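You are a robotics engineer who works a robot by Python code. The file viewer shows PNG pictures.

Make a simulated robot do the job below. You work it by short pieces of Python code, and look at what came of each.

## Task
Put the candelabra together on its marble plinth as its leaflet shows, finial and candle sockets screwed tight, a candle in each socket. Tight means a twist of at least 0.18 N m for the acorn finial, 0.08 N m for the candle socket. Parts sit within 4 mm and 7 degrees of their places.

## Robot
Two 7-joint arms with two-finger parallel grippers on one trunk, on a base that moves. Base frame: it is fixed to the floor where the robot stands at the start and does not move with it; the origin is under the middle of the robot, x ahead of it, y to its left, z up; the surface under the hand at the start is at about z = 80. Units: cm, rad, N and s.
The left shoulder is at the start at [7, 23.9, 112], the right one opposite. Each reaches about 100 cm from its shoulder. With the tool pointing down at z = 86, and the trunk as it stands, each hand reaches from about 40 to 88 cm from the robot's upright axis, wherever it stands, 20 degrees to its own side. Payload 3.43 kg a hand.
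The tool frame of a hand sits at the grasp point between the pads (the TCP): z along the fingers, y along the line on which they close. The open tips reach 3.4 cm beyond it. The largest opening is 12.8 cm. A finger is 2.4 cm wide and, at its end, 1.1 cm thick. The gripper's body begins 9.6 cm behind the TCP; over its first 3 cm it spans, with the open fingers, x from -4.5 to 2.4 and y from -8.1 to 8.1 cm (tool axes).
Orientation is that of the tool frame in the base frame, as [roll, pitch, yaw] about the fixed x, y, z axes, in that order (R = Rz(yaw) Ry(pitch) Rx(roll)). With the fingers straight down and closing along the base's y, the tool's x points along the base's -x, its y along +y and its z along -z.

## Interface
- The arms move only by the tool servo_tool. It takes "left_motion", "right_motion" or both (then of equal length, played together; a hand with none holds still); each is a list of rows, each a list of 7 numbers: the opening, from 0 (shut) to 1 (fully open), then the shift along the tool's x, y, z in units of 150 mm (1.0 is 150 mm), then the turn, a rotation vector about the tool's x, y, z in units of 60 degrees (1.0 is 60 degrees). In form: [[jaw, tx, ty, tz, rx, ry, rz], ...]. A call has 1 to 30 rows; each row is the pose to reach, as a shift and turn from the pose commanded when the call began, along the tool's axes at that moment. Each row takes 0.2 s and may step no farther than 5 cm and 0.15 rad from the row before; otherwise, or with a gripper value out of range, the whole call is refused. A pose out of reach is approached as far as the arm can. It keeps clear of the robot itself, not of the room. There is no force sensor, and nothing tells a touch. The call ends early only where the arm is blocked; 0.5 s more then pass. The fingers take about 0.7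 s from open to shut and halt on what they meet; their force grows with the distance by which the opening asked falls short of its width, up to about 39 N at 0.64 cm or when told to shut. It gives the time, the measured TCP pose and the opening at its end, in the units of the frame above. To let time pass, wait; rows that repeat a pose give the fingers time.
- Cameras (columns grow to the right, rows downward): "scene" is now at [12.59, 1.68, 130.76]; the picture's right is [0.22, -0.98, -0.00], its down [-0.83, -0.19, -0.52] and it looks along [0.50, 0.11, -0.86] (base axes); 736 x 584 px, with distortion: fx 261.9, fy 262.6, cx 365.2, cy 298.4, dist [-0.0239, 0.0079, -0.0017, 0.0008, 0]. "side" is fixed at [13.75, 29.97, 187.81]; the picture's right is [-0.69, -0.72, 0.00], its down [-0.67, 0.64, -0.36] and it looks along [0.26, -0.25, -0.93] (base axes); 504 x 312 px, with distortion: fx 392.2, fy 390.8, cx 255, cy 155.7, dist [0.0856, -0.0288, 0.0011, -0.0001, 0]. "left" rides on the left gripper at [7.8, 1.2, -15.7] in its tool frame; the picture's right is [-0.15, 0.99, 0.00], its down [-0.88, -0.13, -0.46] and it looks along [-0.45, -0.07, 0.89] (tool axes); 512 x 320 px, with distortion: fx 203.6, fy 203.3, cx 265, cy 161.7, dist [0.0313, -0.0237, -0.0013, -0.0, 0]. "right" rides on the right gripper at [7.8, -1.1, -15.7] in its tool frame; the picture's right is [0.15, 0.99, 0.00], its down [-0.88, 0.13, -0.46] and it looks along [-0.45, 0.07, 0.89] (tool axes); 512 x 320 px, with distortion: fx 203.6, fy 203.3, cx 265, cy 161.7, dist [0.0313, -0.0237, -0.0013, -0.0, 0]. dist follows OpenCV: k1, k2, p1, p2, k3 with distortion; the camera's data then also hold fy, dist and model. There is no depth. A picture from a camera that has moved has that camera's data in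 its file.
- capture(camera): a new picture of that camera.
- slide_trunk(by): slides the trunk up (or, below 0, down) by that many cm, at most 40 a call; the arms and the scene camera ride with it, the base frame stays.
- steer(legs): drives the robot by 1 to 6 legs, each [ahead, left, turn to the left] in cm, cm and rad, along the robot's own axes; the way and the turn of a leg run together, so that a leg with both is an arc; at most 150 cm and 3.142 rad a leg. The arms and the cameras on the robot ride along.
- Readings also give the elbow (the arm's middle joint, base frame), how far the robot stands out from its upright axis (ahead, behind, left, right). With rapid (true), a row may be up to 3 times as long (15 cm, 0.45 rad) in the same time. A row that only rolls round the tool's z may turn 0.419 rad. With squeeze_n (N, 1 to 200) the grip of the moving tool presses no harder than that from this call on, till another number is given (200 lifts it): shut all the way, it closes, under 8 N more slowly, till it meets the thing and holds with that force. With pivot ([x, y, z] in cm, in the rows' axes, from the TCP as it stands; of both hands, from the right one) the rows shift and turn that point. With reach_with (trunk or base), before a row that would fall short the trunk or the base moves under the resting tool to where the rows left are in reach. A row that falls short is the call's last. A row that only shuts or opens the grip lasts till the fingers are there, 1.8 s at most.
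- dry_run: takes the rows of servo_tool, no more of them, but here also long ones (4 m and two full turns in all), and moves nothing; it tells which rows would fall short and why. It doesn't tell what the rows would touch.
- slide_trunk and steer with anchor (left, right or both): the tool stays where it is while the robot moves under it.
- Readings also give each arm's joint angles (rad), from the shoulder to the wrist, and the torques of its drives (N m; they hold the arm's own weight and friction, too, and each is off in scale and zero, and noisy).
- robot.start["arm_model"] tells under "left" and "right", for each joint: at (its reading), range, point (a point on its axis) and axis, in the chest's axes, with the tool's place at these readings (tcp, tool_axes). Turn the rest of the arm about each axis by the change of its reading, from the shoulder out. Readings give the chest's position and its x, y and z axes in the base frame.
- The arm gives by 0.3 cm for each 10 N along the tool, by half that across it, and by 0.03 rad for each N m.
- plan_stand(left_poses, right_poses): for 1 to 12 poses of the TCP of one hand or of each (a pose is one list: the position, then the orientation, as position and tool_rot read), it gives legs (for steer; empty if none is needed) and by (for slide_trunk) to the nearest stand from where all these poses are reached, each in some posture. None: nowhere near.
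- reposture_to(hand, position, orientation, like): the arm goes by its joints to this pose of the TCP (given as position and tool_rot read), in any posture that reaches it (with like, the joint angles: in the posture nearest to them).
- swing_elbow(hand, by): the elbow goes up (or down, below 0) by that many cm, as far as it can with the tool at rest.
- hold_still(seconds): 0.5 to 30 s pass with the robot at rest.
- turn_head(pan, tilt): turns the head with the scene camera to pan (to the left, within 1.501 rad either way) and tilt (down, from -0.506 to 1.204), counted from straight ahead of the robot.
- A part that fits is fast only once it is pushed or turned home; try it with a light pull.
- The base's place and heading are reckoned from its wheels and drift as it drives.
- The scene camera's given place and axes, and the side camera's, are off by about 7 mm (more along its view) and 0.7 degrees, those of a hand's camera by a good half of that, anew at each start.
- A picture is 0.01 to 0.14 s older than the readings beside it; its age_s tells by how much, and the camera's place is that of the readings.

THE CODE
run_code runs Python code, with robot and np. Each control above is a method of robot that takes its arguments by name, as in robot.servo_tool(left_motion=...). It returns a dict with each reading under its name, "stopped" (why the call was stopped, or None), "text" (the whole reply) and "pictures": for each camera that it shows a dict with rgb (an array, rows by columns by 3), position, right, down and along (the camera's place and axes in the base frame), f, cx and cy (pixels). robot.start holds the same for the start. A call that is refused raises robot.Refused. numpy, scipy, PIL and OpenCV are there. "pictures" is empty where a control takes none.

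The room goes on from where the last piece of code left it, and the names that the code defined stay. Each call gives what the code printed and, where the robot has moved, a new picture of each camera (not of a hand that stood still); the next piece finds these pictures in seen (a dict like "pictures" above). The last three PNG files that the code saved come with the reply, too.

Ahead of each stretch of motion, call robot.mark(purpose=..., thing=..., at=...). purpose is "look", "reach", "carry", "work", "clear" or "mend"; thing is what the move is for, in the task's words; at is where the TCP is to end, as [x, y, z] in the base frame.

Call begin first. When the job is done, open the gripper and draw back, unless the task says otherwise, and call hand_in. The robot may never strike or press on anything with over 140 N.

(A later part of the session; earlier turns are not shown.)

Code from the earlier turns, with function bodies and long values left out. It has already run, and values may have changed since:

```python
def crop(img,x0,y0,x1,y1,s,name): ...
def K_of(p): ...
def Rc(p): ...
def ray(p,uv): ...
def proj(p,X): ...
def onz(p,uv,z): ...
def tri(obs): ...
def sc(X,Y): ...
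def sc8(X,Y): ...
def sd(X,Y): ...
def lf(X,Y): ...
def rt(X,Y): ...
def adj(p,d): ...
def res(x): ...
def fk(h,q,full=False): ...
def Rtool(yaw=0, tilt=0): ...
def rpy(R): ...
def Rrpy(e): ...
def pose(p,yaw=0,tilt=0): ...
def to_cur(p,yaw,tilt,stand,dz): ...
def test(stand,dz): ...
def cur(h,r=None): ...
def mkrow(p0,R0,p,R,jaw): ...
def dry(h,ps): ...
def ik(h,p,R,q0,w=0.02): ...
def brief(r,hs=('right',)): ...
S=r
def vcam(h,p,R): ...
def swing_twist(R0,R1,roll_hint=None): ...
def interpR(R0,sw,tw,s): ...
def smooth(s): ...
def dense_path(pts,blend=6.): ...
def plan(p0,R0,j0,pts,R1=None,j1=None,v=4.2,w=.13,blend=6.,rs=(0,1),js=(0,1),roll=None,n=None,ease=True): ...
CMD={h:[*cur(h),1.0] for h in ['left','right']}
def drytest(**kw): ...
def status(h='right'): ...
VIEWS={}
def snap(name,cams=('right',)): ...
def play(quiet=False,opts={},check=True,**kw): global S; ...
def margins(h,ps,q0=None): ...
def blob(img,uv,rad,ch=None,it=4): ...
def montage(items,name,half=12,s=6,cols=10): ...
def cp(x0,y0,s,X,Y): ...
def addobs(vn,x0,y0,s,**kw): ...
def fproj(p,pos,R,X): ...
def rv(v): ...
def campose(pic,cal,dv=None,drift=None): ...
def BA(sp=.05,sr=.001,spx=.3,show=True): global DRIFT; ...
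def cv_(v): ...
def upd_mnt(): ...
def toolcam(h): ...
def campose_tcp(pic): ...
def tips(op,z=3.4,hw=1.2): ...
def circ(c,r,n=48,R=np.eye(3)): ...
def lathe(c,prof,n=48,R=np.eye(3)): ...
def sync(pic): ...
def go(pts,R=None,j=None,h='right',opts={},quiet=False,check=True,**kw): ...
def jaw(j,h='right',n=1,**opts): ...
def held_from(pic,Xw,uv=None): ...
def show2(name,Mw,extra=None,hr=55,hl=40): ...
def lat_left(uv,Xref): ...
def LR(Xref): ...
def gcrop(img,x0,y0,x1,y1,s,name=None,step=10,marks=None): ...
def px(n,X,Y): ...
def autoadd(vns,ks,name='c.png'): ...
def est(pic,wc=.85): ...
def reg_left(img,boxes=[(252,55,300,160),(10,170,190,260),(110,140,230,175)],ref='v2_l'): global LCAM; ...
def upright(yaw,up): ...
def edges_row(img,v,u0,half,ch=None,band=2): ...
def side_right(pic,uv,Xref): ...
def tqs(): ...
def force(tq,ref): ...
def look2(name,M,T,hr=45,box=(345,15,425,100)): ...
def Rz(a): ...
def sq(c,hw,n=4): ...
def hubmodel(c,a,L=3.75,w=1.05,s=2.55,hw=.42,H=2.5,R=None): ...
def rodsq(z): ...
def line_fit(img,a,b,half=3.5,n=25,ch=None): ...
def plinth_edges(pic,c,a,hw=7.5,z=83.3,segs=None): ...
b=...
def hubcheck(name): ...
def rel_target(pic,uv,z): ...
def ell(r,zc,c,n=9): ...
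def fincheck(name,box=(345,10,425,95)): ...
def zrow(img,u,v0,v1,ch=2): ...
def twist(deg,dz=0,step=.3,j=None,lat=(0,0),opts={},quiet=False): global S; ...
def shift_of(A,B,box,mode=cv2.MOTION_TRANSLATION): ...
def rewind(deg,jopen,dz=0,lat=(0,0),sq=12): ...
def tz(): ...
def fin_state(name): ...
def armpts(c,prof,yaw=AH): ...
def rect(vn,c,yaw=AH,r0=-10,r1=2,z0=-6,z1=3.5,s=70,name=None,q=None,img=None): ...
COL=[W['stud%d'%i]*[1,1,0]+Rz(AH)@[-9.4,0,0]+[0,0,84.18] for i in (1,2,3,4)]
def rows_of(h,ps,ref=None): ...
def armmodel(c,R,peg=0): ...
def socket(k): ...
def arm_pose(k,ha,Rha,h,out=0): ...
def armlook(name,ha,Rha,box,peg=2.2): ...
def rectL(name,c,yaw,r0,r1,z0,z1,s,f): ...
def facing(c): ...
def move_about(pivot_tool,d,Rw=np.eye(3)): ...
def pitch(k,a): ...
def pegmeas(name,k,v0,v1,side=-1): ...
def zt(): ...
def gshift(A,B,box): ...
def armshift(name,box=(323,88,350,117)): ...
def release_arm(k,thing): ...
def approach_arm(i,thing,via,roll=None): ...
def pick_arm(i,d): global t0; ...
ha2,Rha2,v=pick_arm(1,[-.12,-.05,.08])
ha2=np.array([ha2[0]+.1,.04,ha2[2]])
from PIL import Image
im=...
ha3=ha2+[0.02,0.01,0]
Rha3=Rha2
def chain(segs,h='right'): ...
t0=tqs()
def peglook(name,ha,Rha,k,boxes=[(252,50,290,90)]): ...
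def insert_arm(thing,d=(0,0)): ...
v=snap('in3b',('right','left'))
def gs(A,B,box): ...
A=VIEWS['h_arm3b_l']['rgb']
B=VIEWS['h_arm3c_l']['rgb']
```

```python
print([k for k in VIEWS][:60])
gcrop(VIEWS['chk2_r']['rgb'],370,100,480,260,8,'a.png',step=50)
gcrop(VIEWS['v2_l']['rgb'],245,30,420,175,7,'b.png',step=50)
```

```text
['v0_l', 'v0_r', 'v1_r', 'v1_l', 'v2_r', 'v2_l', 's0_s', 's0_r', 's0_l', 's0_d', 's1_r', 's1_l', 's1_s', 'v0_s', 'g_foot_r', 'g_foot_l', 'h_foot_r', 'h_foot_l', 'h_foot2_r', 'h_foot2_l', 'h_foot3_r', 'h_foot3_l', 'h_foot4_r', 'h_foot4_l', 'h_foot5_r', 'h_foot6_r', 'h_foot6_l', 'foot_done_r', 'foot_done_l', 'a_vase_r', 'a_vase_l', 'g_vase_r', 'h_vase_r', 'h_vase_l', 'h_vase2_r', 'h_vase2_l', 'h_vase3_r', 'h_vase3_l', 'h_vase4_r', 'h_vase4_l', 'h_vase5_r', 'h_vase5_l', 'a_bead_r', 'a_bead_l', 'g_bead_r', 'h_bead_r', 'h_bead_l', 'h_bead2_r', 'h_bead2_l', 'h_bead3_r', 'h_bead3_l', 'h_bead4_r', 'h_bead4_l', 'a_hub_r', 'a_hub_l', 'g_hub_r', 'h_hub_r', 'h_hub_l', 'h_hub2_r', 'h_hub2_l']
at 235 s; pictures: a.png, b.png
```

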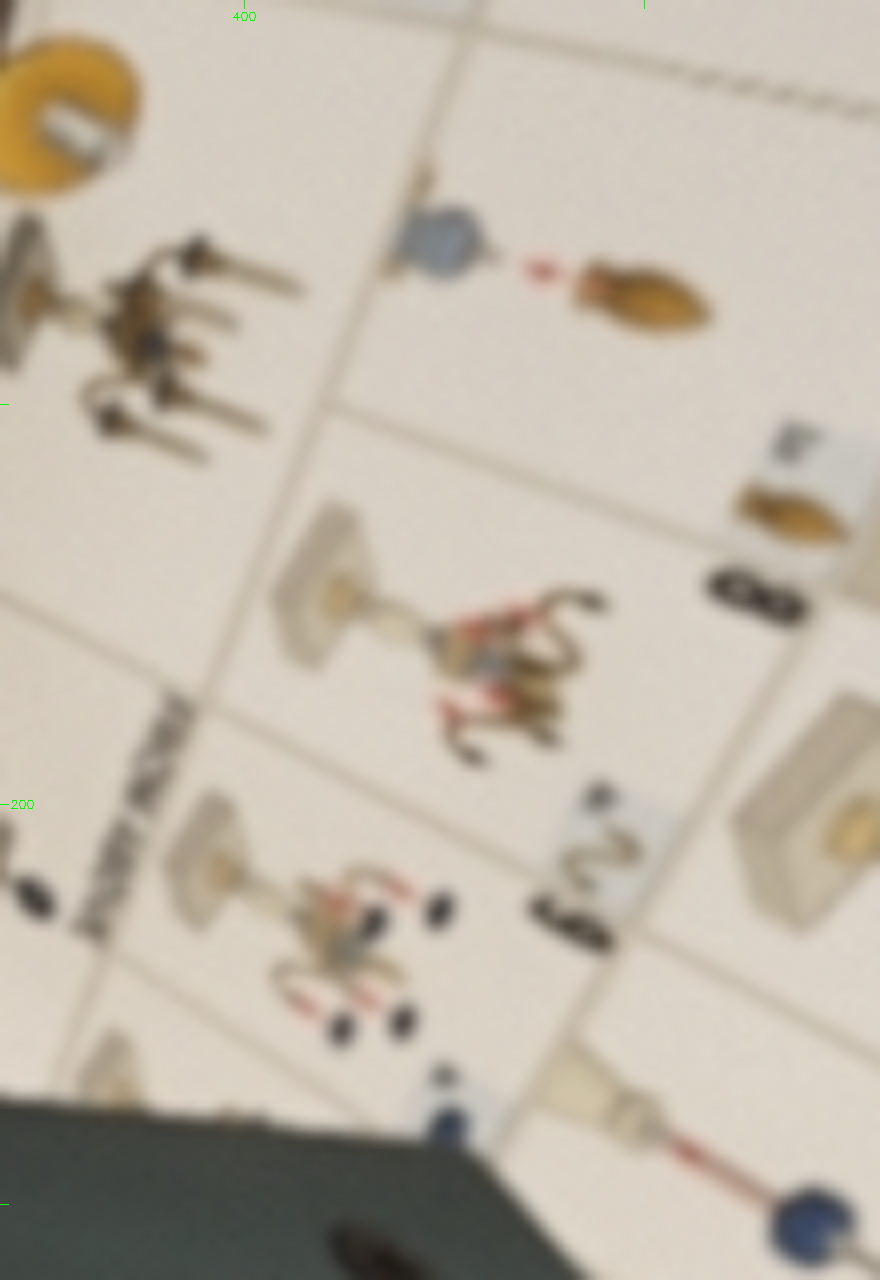

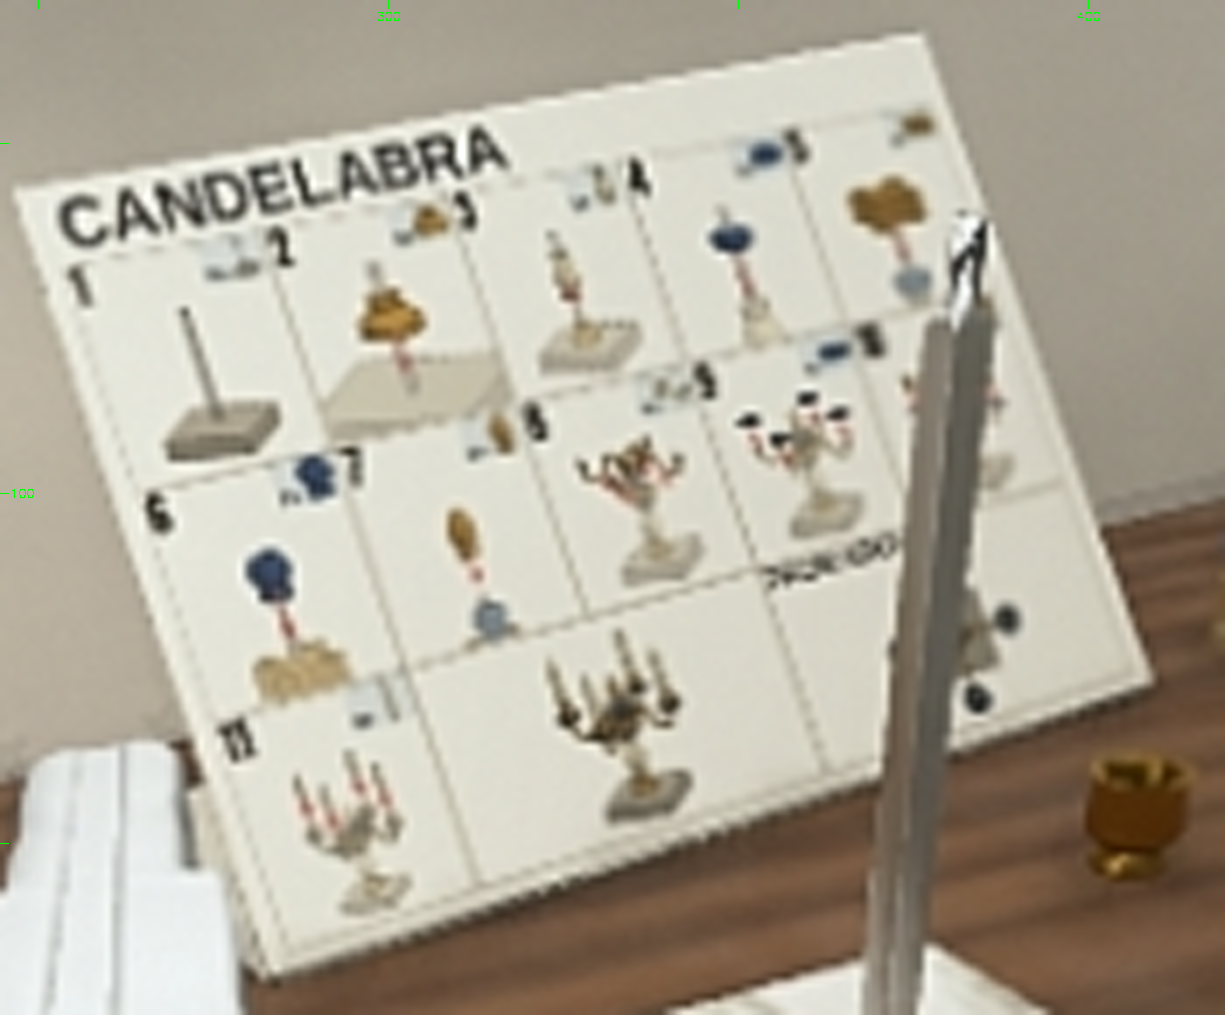

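```python
p0=CMD['right'][0].copy()
robot.mark(purpose='work',thing='third arm',at=[35.75,39.2,102.9])
go([[p0[0]-.04,p0[1],104.9],[p0[0]-.04,p0[1],103.5]],v=.5,ease=False,blend=.2)
F=force(tqs(),t0); print(F,zt())
if F[2]<9:
  for z in [103.0,102.5,101.5]:
    p0=CMD['right'][0].copy()
    go([[p0[0]+.02*F[0],p0[1]+.02*F[1],z]],v=.35,ease=False)
    F=force(tqs(),t0); print(z,F,zt())
v=snap('in3c',('right','left')); print(reg_left(v['left']['rgb'],boxes=[(252,50,290,80)]))
A=VIEWS['in3_l']['rgb'];B=VIEWS['in3c_l']['rgb']
print('hub',gs(A,B,(346,106,406,130)),'disc',gs(A,B,(283,112,302,127)),'bend',gs(A,B,(295,128,325,145)),'finger',gs(A,B,(335,85,360,102)))
gcrop(B,340,75,390,130,14,'b.png')
```

```text
right t 236.5 p [ 35.74  39.12 103.61] err [ 0.   -0.09  0.11] rerr [ 0.007 -0.003  0.002] open 0.85 chest z 140.14 
    q [1.422, -0.021, -1.745, 1.627, -1.749, 1.374, -2.717] tq [26.75, -1.34, 7.59, 1.0, 0.55, 0.21, -0.09]
[1.  1.1 2.1] 103.61
right t 237.4 p [ 35.8   39.2  103.24] err [ 0.04 -0.03  0.24] rerr [ 0.009 -0.001  0.002] open 0.85 chest z 140.14 
    q [1.415, -0.019, -1.747, 1.621, -1.752, 1.367, -2.721] tq [27.18, 0.44, 7.25, 0.18, 0.23, 0.81, -0.1]
103.0 [-1.4  2.7  1.9] 103.24
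right t 238.1 p [ 35.65  39.19 102.95] err [-0.08 -0.1   0.45] rerr [ 0.008 -0.001 -0.002] open 0.85 chest z 140.14 
    q [1.412, -0.021, -1.751, 1.616, -1.756, 1.365, -2.724] tq [24.97, -0.79, 4.94, -0.29, 0.25, 0.55, -0.09]
102.5 [-0.8  1.5  8.2] 102.95
right t 239.0 p [ 35.64  39.21 102.94] err [-0.08 -0.11  1.44] rerr [ 0.002 -0.004 -0.   ] open 0.85 chest z 140.17 
    q [1.41, -0.026, -1.751, 1.606, -1.754, 1.367, -2.728] tq [13.46, -0.77, -3.01, -1.4, 0.13, -0.12, -0.07]
101.5 [ 0.2 -2.3 34.1] 102.94
(array([-0.07,  0.16], dtype=float32), 0.993)
hub [0.04 0.05] disc [0.13 0.24] bend [0.02 0.23] finger [ 0.05 -0.  ]
at 239 s; pictures: scene, right, left, side, b.png
```

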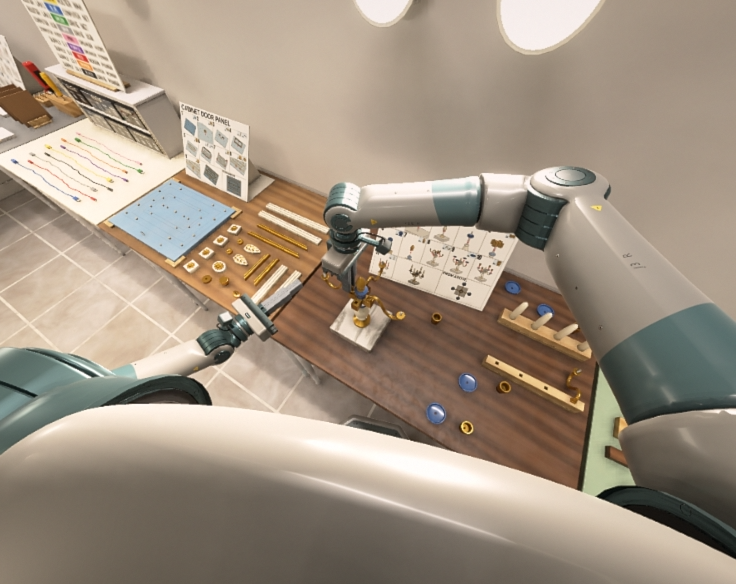

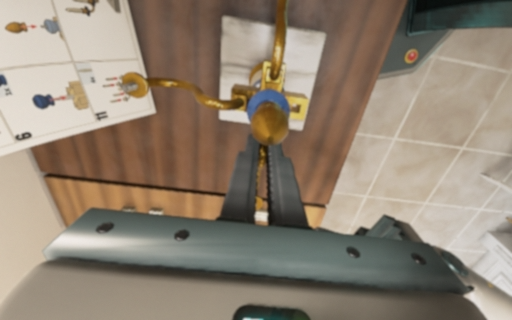

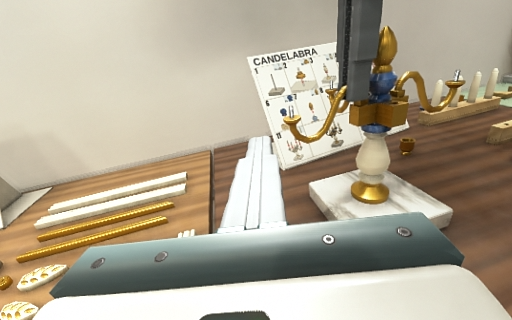

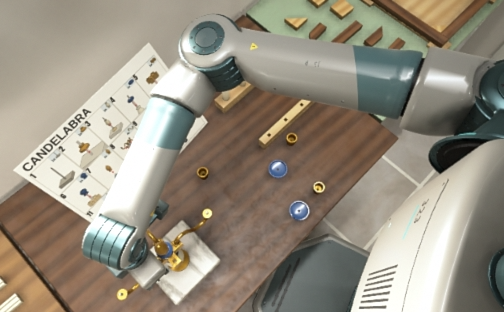

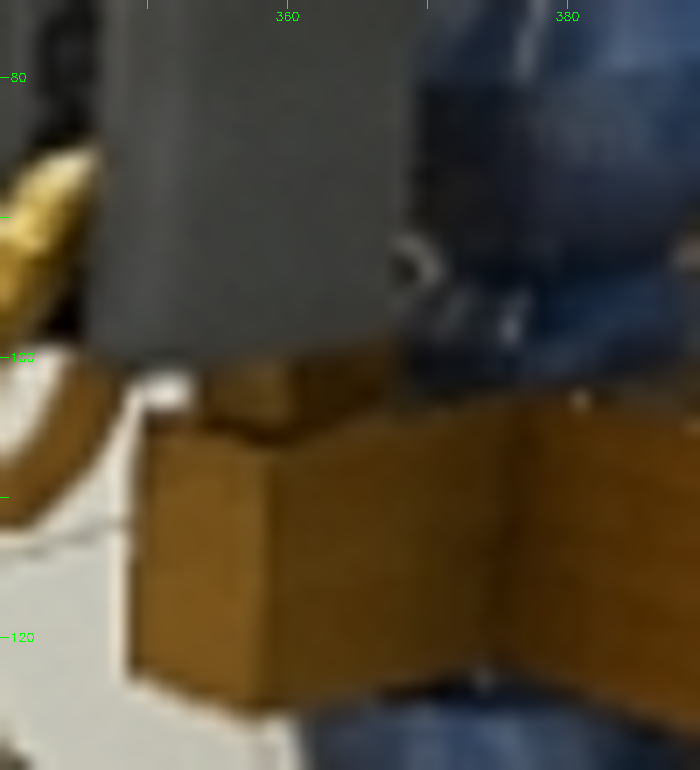

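```python
p0=CMD['right'][0].copy()
go([[p0[0],p0[1]-.08,102.6],[p0[0],p0[1]-.1,103.17]],v=.45,ease=False,blend=.1)
F=force(tqs(),t0); z=zt(); print(F,z)
v=snap('in3d',('right','left')); print(reg_left(v['left']['rgb'],boxes=[(252,50,290,80)]))
A=VIEWS['in3c_l']['rgb'];B=VIEWS['in3d_l']['rgb']
print('hub',gs(A,B,(346,106,406,130)),'disc',gs(A,B,(283,112,302,127)),'bend',gs(A,B,(295,128,325,145)),'finger',gs(A,B,(335,85,360,102)))
gcrop(B,340,75,390,130,14,'b.png')
```

```text
right t 240.5 p [ 35.78  39.26 103.21] err [0.06 0.04 0.04] rerr [ 0.006 -0.002  0.002] open 0.85 chest z 139.97 
    q [1.419, -0.021, -1.749, 1.625, -1.752, 1.368, -2.717] tq [28.19, -1.63, 8.02, 1.61, 0.66, 0.62, -0.08]
[ 1.   3.1 -1.3] 103.21
(array([ 0.43, -0.15], dtype=float32), 0.988)
hub [ 1.02 -0.14] disc [ 1.19 -2.59] bend [ 1.22 -2.34] finger [ 1.39 -2.74]
at 240 s; pictures: scene, right, left, side, b.png
```

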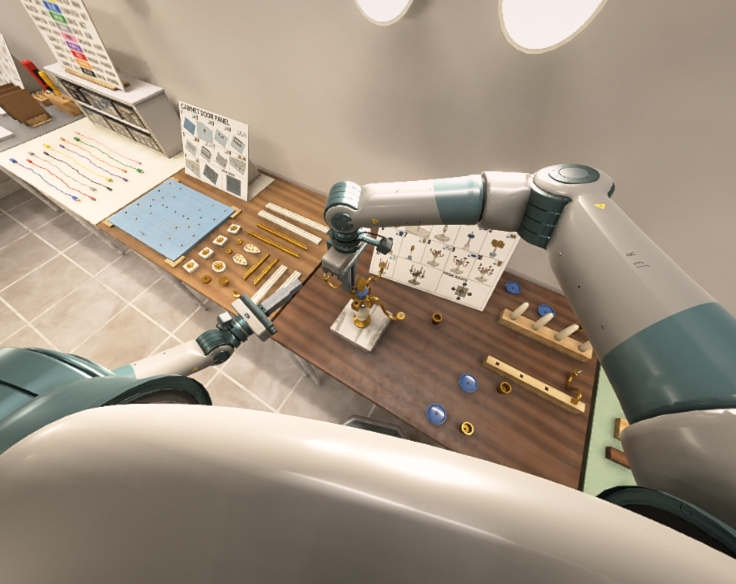

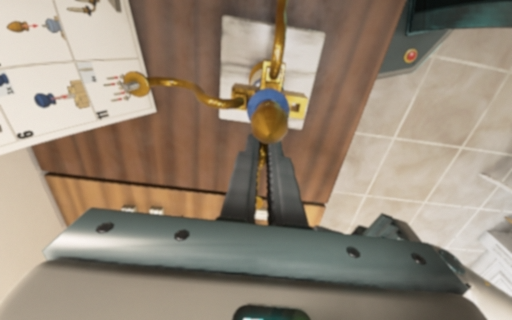

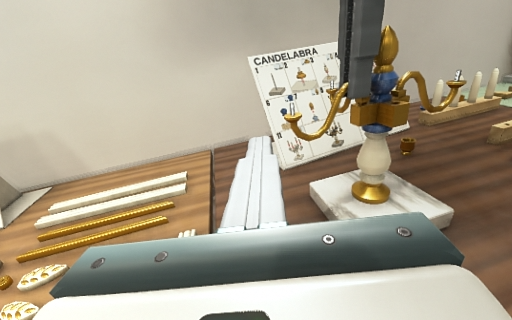

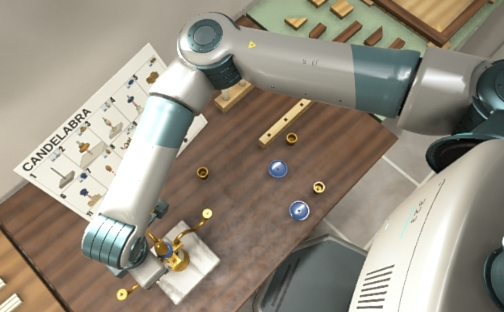

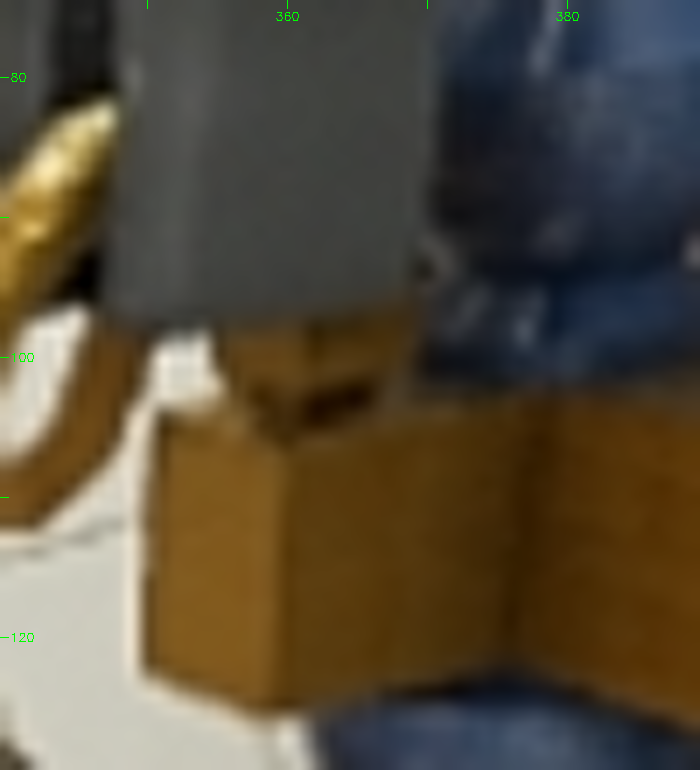

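```python
p0=CMD['right'][0].copy()
robot.mark(purpose='work',thing='third arm',at=[35.72,39.22,102.9])
go([[p0[0],p0[1],102.45]],v=.4,ease=False)
print(force(tqs(),t0),zt())
p0=CMD['right'][0].copy(); R0=CMD['right'][1]
robot.mark(purpose='clear',thing='third arm',at=list(map(float,p0+[0,0,9])))
play(check=False,quiet=True,right=[(p0+[0,0,.1],R0,2.6/12.8),(p0+[0,0,.3],R0,2.6/12.8)]); status()
p0=CMD['right'][0].copy()
v=approach_arm(3,'fourth arm',[p0+[0,.4,10],p0+[4,-8,10],[43,10,109]])
gcrop(v['left']['rgb'],275,20,480,145,6,'b.png')
```

```text
right t 241.1 p [ 35.68  39.26 102.94] err [-0.04  0.04  0.49] rerr [ 0.006 -0.004  0.002] open 0.85 chest z 140.15 
    q [1.414, -0.023, -1.752, 1.62, -1.758, 1.365, -2.719] tq [22.96, -2.12, 4.96, 0.85, 0.72, 0.41, -0.14]
[1.7 1.8 9.3] 102.94
right t 241.9 p [ 35.6   39.26 102.9 ] err [-0.12  0.04  0.15] rerr [ 0.001 -0.003  0.003] open 2.62 chest z 140.12 
    q [1.412, -0.024, -1.754, 1.618, -1.756, 1.367, -2.719] tq [28.22, -2.34, 8.15, 0.28, 0.4, 0.2, -0.11]
right t 247.6 p [ 47.   -26.38  92.25] err [-0.06  0.21 -0.08] rerr [-0.002 -0.002  0.003] open 2.93 chest z 140.17 
    q [1.14, 1.44, -1.838, 2.005, -1.97, 0.979, -2.126] tq [11.53, 8.86, 6.04, 1.97, 0.3, 0.26, -0.05]
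(array([-0.18, -0.16], dtype=float32), 0.833)
[ 0.067  0.036 -0.156]
at 248 s; pictures: scene, right, left, side, a.png, b.png
```

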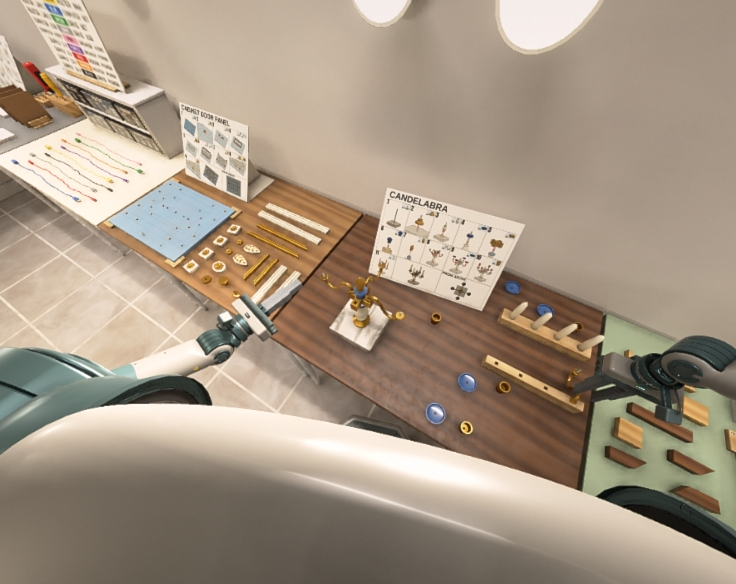

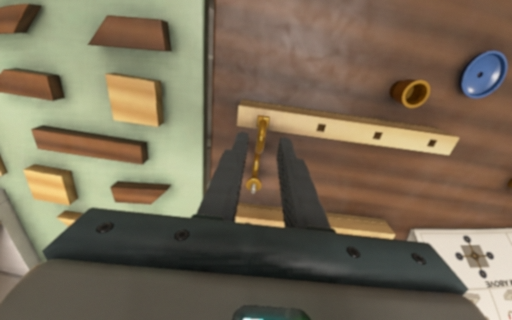

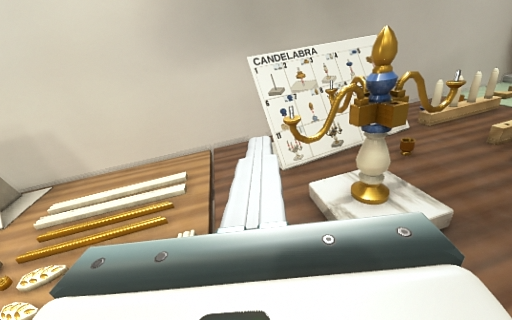

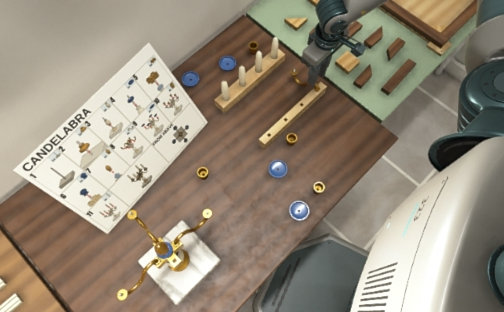

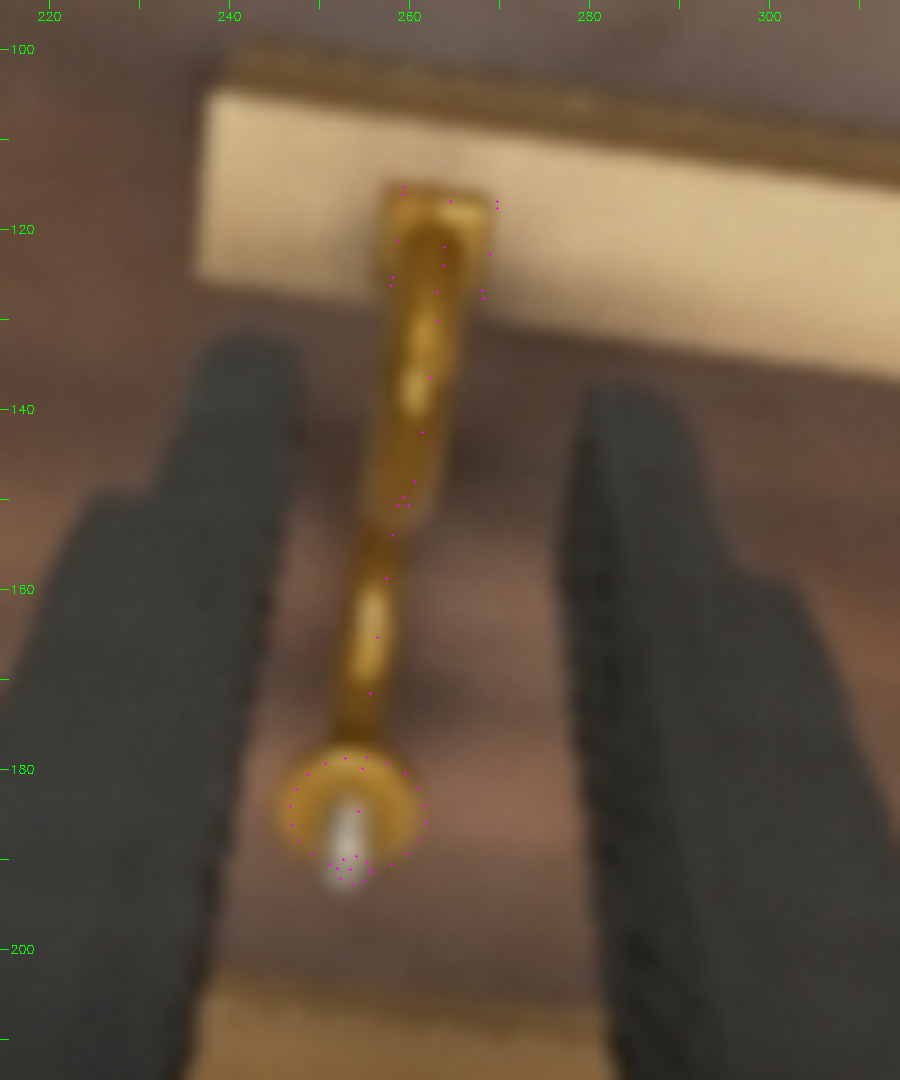

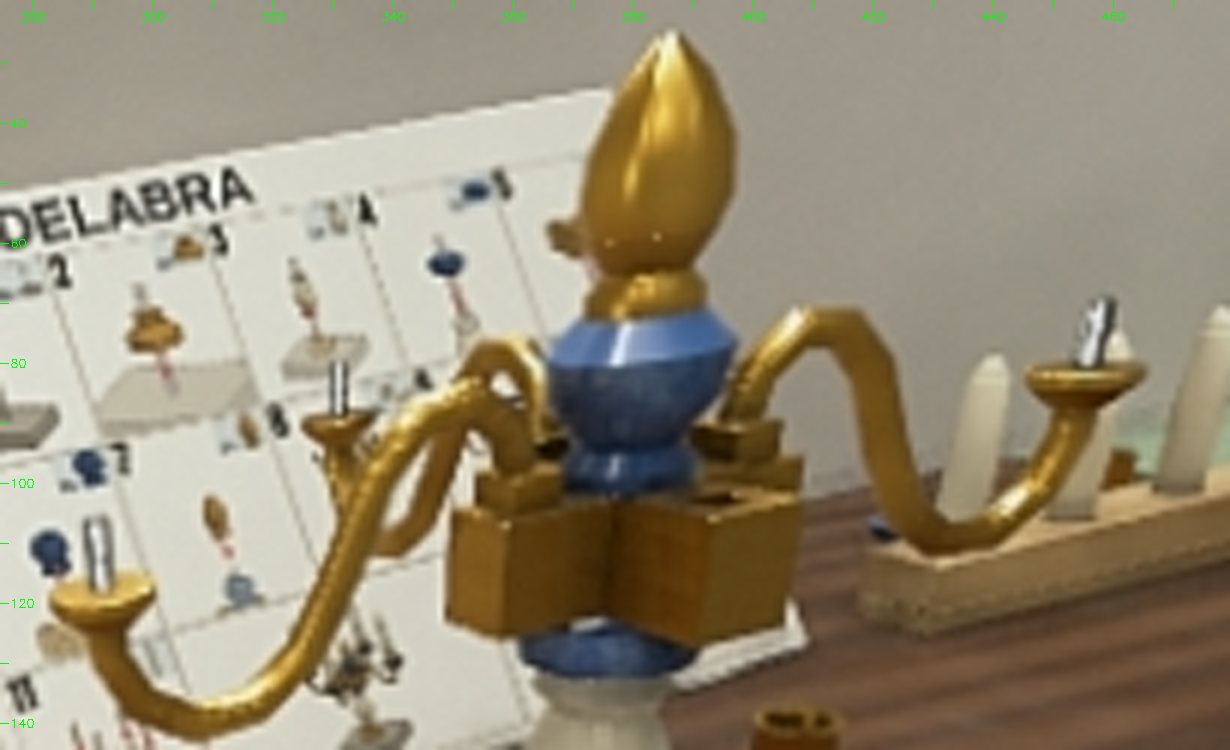

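```python
COL[3]=COL[3]+[-.06,-.05,0]
ha4,Rha4,v=pick_arm(3,np.array([0,-.03,0]))
if 0.7<S['right_opening']<1.5:
    k=2
    pt,Rt=arm_pose(k,ha2,Rha2,0)
    robot.mark(purpose='carry',thing='fourth arm',at=list(map(float,pt)))
    p0=CMD['right'][0].copy()
    go([p0+[0,0,3.2]],v=1.2)
    print(force(tqs(),t0))
    v=snap('g_arm4c',('right',))
    print(gs(VIEWS['g_arm3c_r']['rgb'],v['right']['rgb'],(259,126,272,135)),gs(VIEWS['g_arm3c_r']['rgb'],v['right']['rgb'],(256,193,266,212)))
gcrop(v['right']['rgb'],215,95,315,215,9,'a.png')
```

```text
right t 250.0 p [ 46.95 -26.59  88.31] err [-0.05  0.08 -0.02] rerr [0.001 0.    0.006] open 1.29 chest z 139.92 
    q [1.145, 1.382, -1.939, 1.932, -2.002, 0.885, -2.101] tq [12.98, 10.0, 5.51, 1.29, 0.27, 0.24, -0.09]
[ 0.3  0.6 -3.6]
collar shift [-0.26  1.75]
[1.103 0.021 4.344]
right t 251.6 p [ 47.16 -26.53  91.55] err [0.16 0.14 0.02] rerr [0.001 0.002 0.005] open 0.85 chest z 139.92 
    q [1.185, 1.428, -1.901, 1.991, -1.967, 0.96, -2.124] tq [12.77, 9.42, 6.85, 2.17, 0.44, 0.29, -0.08]
[ 1.3  0.  -6.9]
[-0.27  0.43] [ 0.49 -0.03]
at 252 s; pictures: scene, right, side, a.png
```

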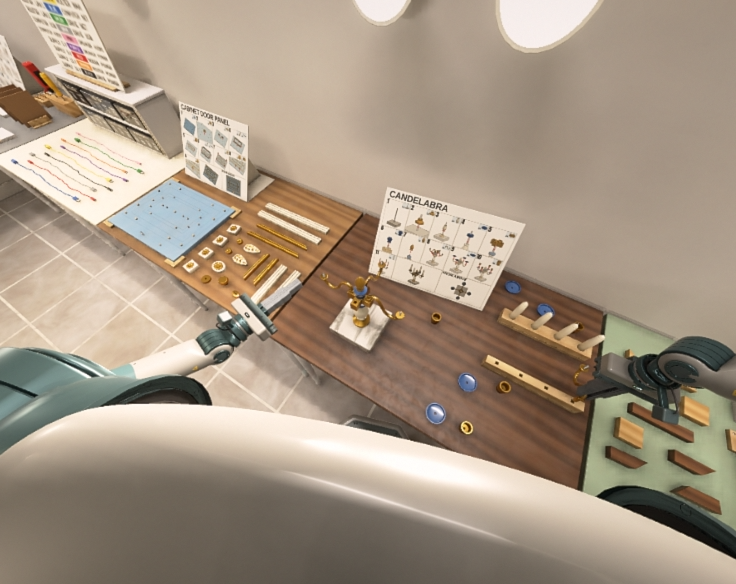

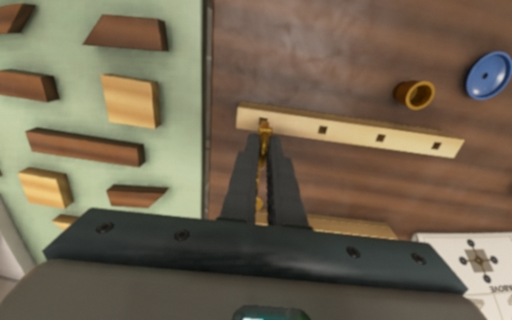

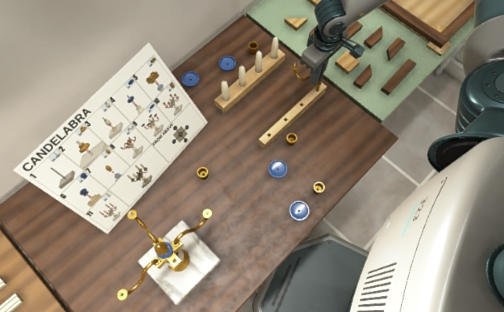

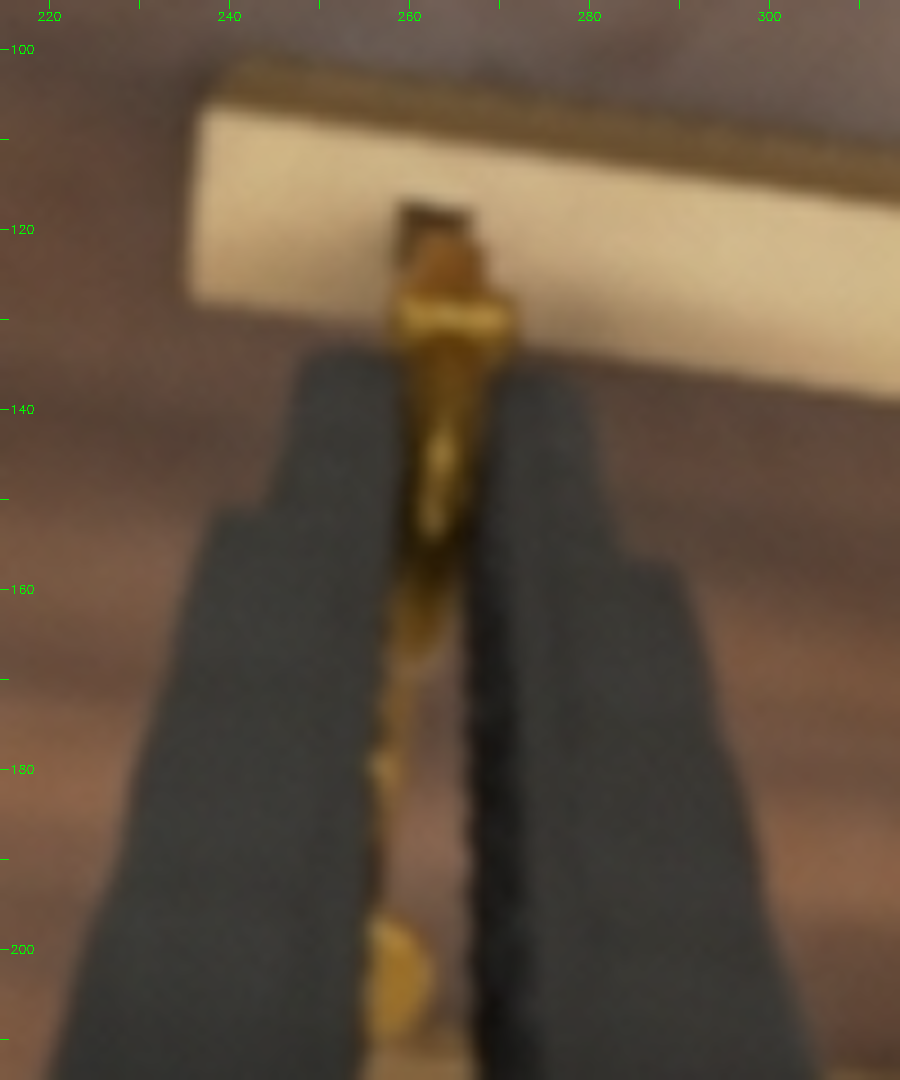

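```python
ha4=ha2.copy(); Rha4=Rha2
ph,Rh=arm_pose(k,ha4,Rha4,2.75)
p1,_=arm_pose(k,ha4,Rha4,5.5,2.2); p2,_=arm_pose(k,ha4,Rha4,3.4,1.0)
p0=CMD['right'][0].copy()
pts=[p0+[0,0,7],[42,0,103],[33,15,107],[29.5,27,108.5],p1]
ps=chain([(pts,Rh,None,dict(blend=4,rs=(.07,.85),roll=3.14,w=.135)),([p2,ph],Rh,None,dict(v=1.4,blend=1.0,ease=False))])
print(len(ps),margins('right',ps))
for p,R,j in ps[::2]:
    M=armmodel(p+R@ha4,R@Rha4,2.2); print(p.round(1),round(np.degrees(np.arctan2(-R[1,0],-R[0,0]))),M[:,2].min().round(1),(p+R@ha4+R@Rha4@[10.3,0,0]).round(1))
print(drytest(right=ps))
```

```text
33 [47.4, 45.9, 44.3, 43.0, 41.9, 41.0, 40.1, 39.4, 38.9, 38.4, 38.1, 37.9, 37.9, 37.8, 37.6, 37.3, 37.0, 36.9, 36.9, 37.1, 37.4, 38.1, 39.0, 40.3, 41.6, 43.1, 45.6, 49.1, 51.9, 52.8, 53.3, 53.7, 54.3]
[ 47.  -26.7  92.5] 2 84.4 [ 56.1 -26.3  87.8]
[ 46.8 -25.4  98. ] -4 89.8 [ 55.9 -26.   93.3]
[ 46.  -21.2  99.5] -19 91.3 [ 54.6 -24.1  94.7]
[ 45.1 -16.6 100.2] -34 92.0 [ 52.7 -21.7  95.5]
[ 44.3 -12.1 101. ] -49 92.8 [ 50.3 -19.   96.2]
[ 43.4  -7.6 101.7] -64 93.6 [ 47.5 -15.8  97. ]
[ 42.6  -3.1 102.5] -79 94.3 [ 44.4 -12.1  97.8]
[ 41.1   1.2 103.4] -94 95.2 [40.5 -7.9 98.7]
[ 38.9   5.2 104.4] -108 96.3 [36.  -3.5 99.8]
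[ 36.6   9.1 105.4] -123 97.4 [ 31.5   1.4 100.8]
[ 34.3  13.  106.4] -138 98.4 [ 27.3   6.8 101.9]
[ 32.4  17.2 107.2] -153 99.3 [ 24.1  13.  102.8]
[ 31.1  21.6 107.8] -168 99.9 [ 22.   19.6 103.4]
[ 29.8  27.2 108.4] -178 100.4 [ 20.6  26.8 104. ]
[ 30.   34.3 108.4] -178 100.4 [ 20.7  33.9 104. ]
[ 30.7  35.3 107.3] -178 99.4 [ 21.4  35.  102.9]
[ 32.3  35.4 105.6] -178 97.6 [ 23.   35.  101.2]
every row is in reach
at 252 s; pictures: scene, side
```

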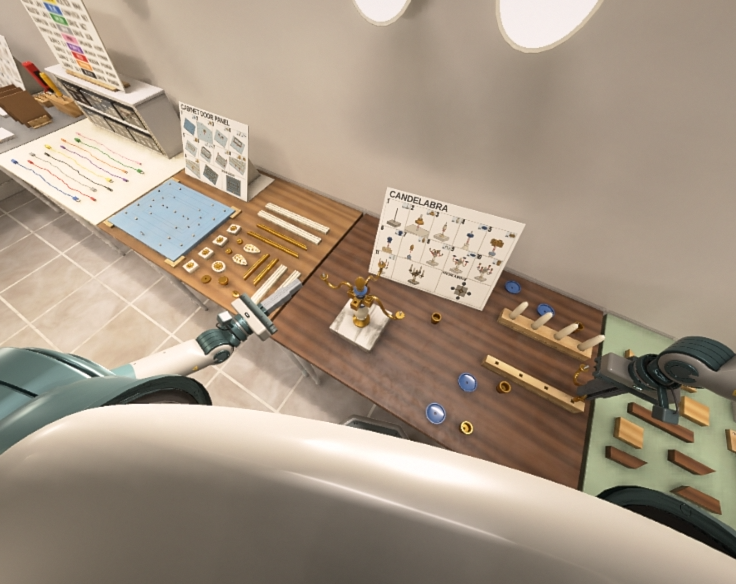

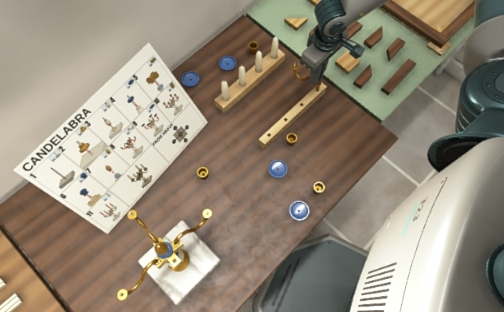

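```python
ps=chain([(pts,Rh,None,dict(blend=4,rs=(.05,.93),roll=3.14,w=.14)),([p2,ph],Rh,None,dict(v=1.4,blend=1.0,ease=False))])
print(len(ps))
play(right=ps); t0=tqs()
peglook('h_arm4',ha4,Rha4,2,boxes=[(252,50,290,80)])
```

```text
30
right t 258.5 p [ 32.18  35.42 105.57] err [-0.11  0.06 -0.04] rerr [-0.    -0.003  0.002] open 0.86 chest z 140.09 
    q [1.269, 0.024, -1.539, 1.782, -1.838, 1.644, 2.063] tq [26.17, -2.71, 8.11, 2.56, 0.35, 0.15, -0.08]
(array([ 0.36, -0.35], dtype=float32), 0.986)
peg bottom off (cam) [-0.039  0.114  0.396] rg [-0.668 -0.744  0.   ]
at 259 s; pictures: scene, right, left, side, b.png, a.png
```

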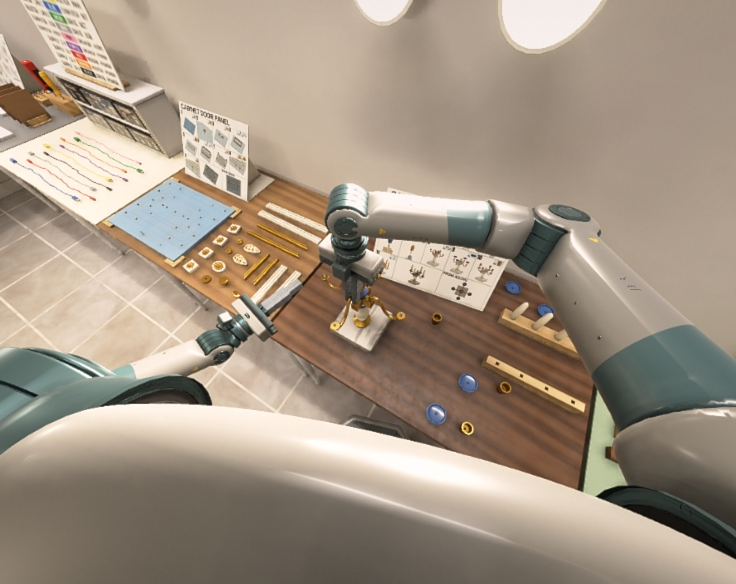

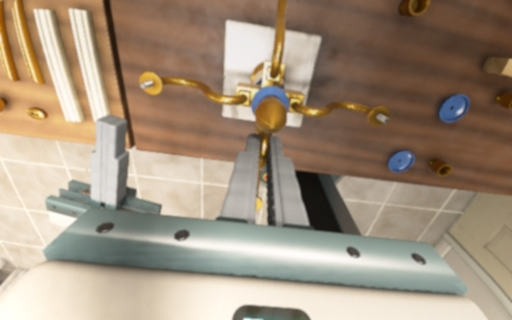

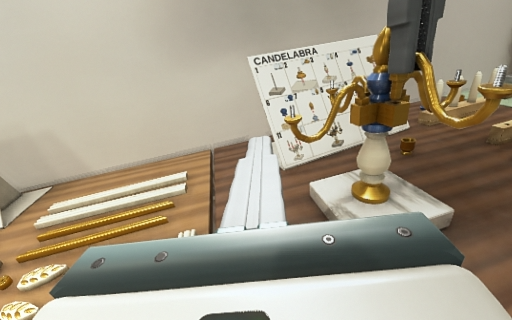

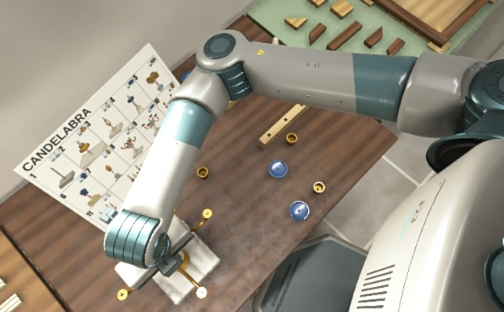

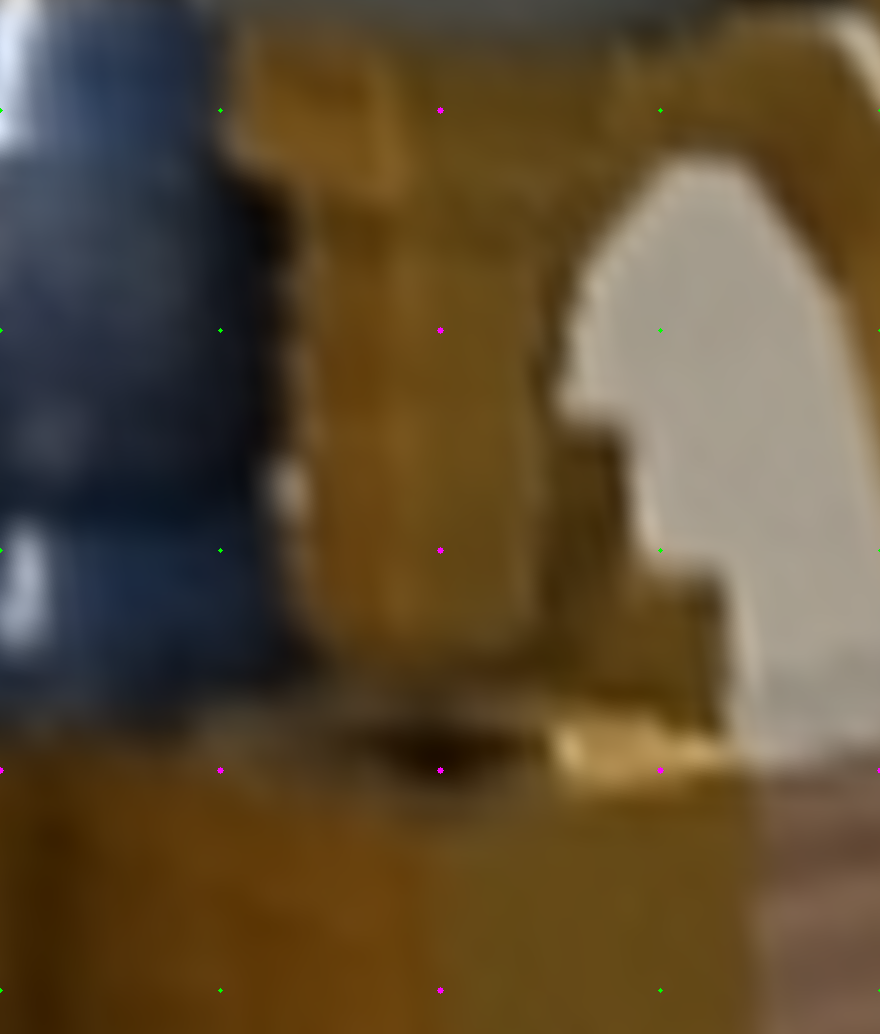

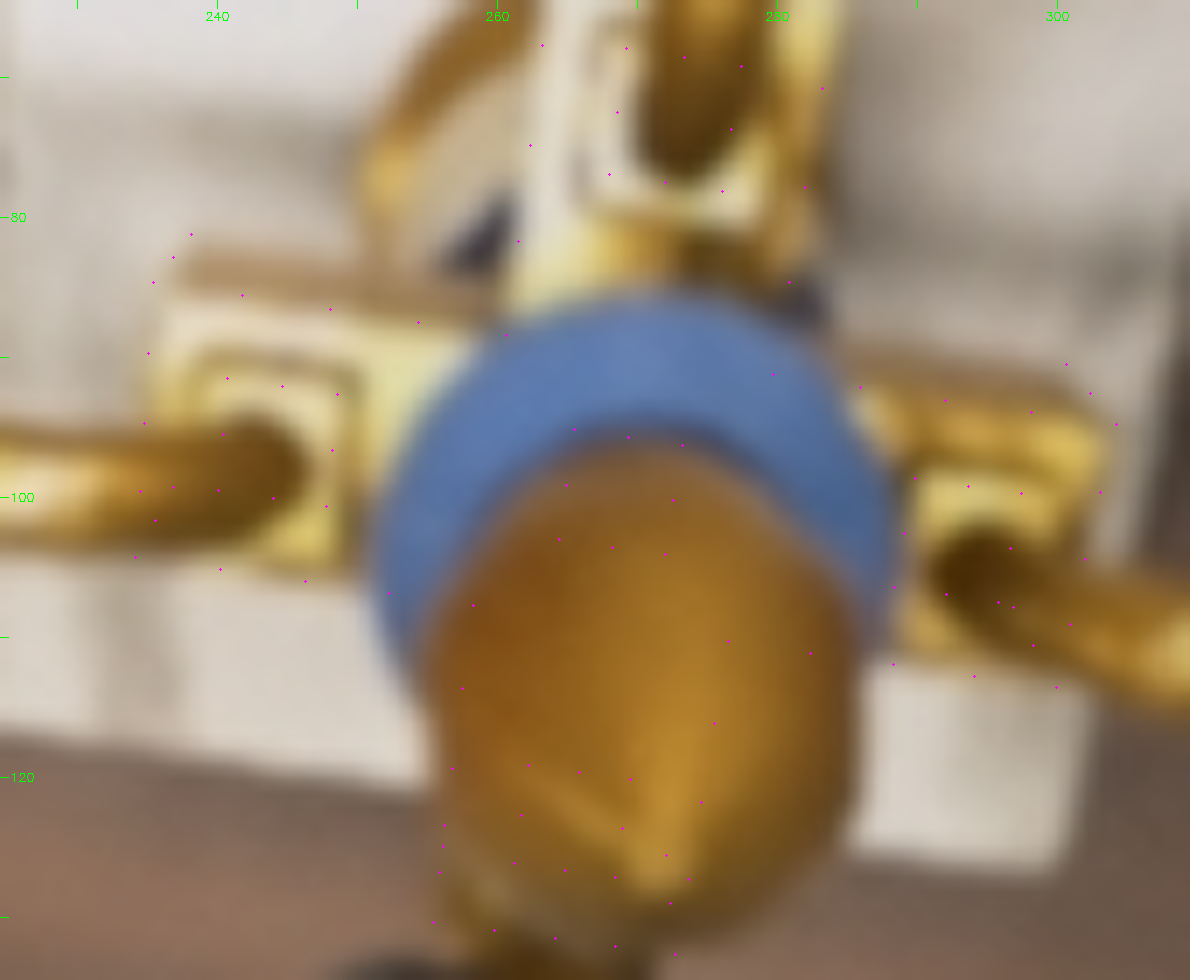

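```python
p0=CMD['right'][0].copy()
go([p0+[.02,-.1,-.25]],n=1,ease=False,quiet=True); print(cur('right')[0])
ok=insert_arm('fourth arm')
v=snap('in4',('right','left')); print(reg_left(v['left']['rgb'],boxes=[(252,50,290,80)]))
gcrop(v['left']['rgb'],365,60,430,130,12,'a.png')
if ok:
    p0=CMD['right'][0].copy()
    go([[p0[0],p0[1],103.4]],v=.55,ease=False)
    print(force(tqs(),t0),zt())
    v=snap('in4b',('right','left'))
    A=VIEWS['in4_l']['rgb'];B=VIEWS['in4b_l']['rgb']
    print('hub',gs(A,B,(346,106,406,130)),'disc',gs(A,B,(470,105,505,128)),'bend',gs(A,B,(435,132,470,156)))
    gcrop(v['left']['rgb'],365,60,430,130,12,'b.png')
```

```text
[ 32.16  35.24 105.32]
right t 260.1 p [ 32.16  35.29 104.36] err [-0.15  0.03  0.06] rerr [0.004 0.002 0.002] open 0.86 chest z 140.1 
    q [1.251, 0.031, -1.552, 1.78, -1.855, 1.627, 2.054] tq [26.23, -1.29, 7.3, 1.86, -0.01, 0.74, -0.13]
[-2.3  1.4  1.4] 104.36
right t 261.2 p [ 32.18  35.43 103.09] err [-0.08  0.14  0.49] rerr [0.001 0.003 0.001] open 0.86 chest z 140.03 
    q [1.232, 0.03, -1.567, 1.759, -1.873, 1.613, 2.04] tq [24.88, -1.72, 6.14, 0.55, -0.67, 0.36, -0.06]
[-3.6 -1.3  6.8] 103.09
right t 262.0 p [ 32.16  35.42 103.08] err [-0.01  0.16  1.38] rerr [ 0.002 -0.001  0.   ] open 0.86 chest z 140.04 
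    q [1.232, 0.028, -1.569, 1.756, -1.878, 1.611, 2.039] tq [16.32, 0.89, -0.98, -1.87, -0.82, -0.29, -0.16]
[-2.7 -4.  29.5] 103.08
(array([-0.09,  0.18], dtype=float32), 0.993)
right t 263.4 p [ 32.15  35.15 103.42] err [-0.02 -0.11  0.02] rerr [ 0.003 -0.001  0.   ] open 0.86 chest z 140.03 
    q [1.237, 0.031, -1.562, 1.773, -1.873, 1.618, 2.051] tq [27.54, -3.34, 8.16, 3.29, 0.62, 0.62, -0.02]
[ 0.2  2.3 -3.3] 103.42
hub [ 1.13 -0.08] disc [ 4.63 -4.91] bend [ 3.04 -3.96]
at 263 s; pictures: scene, right, side, a.png, b.png
```

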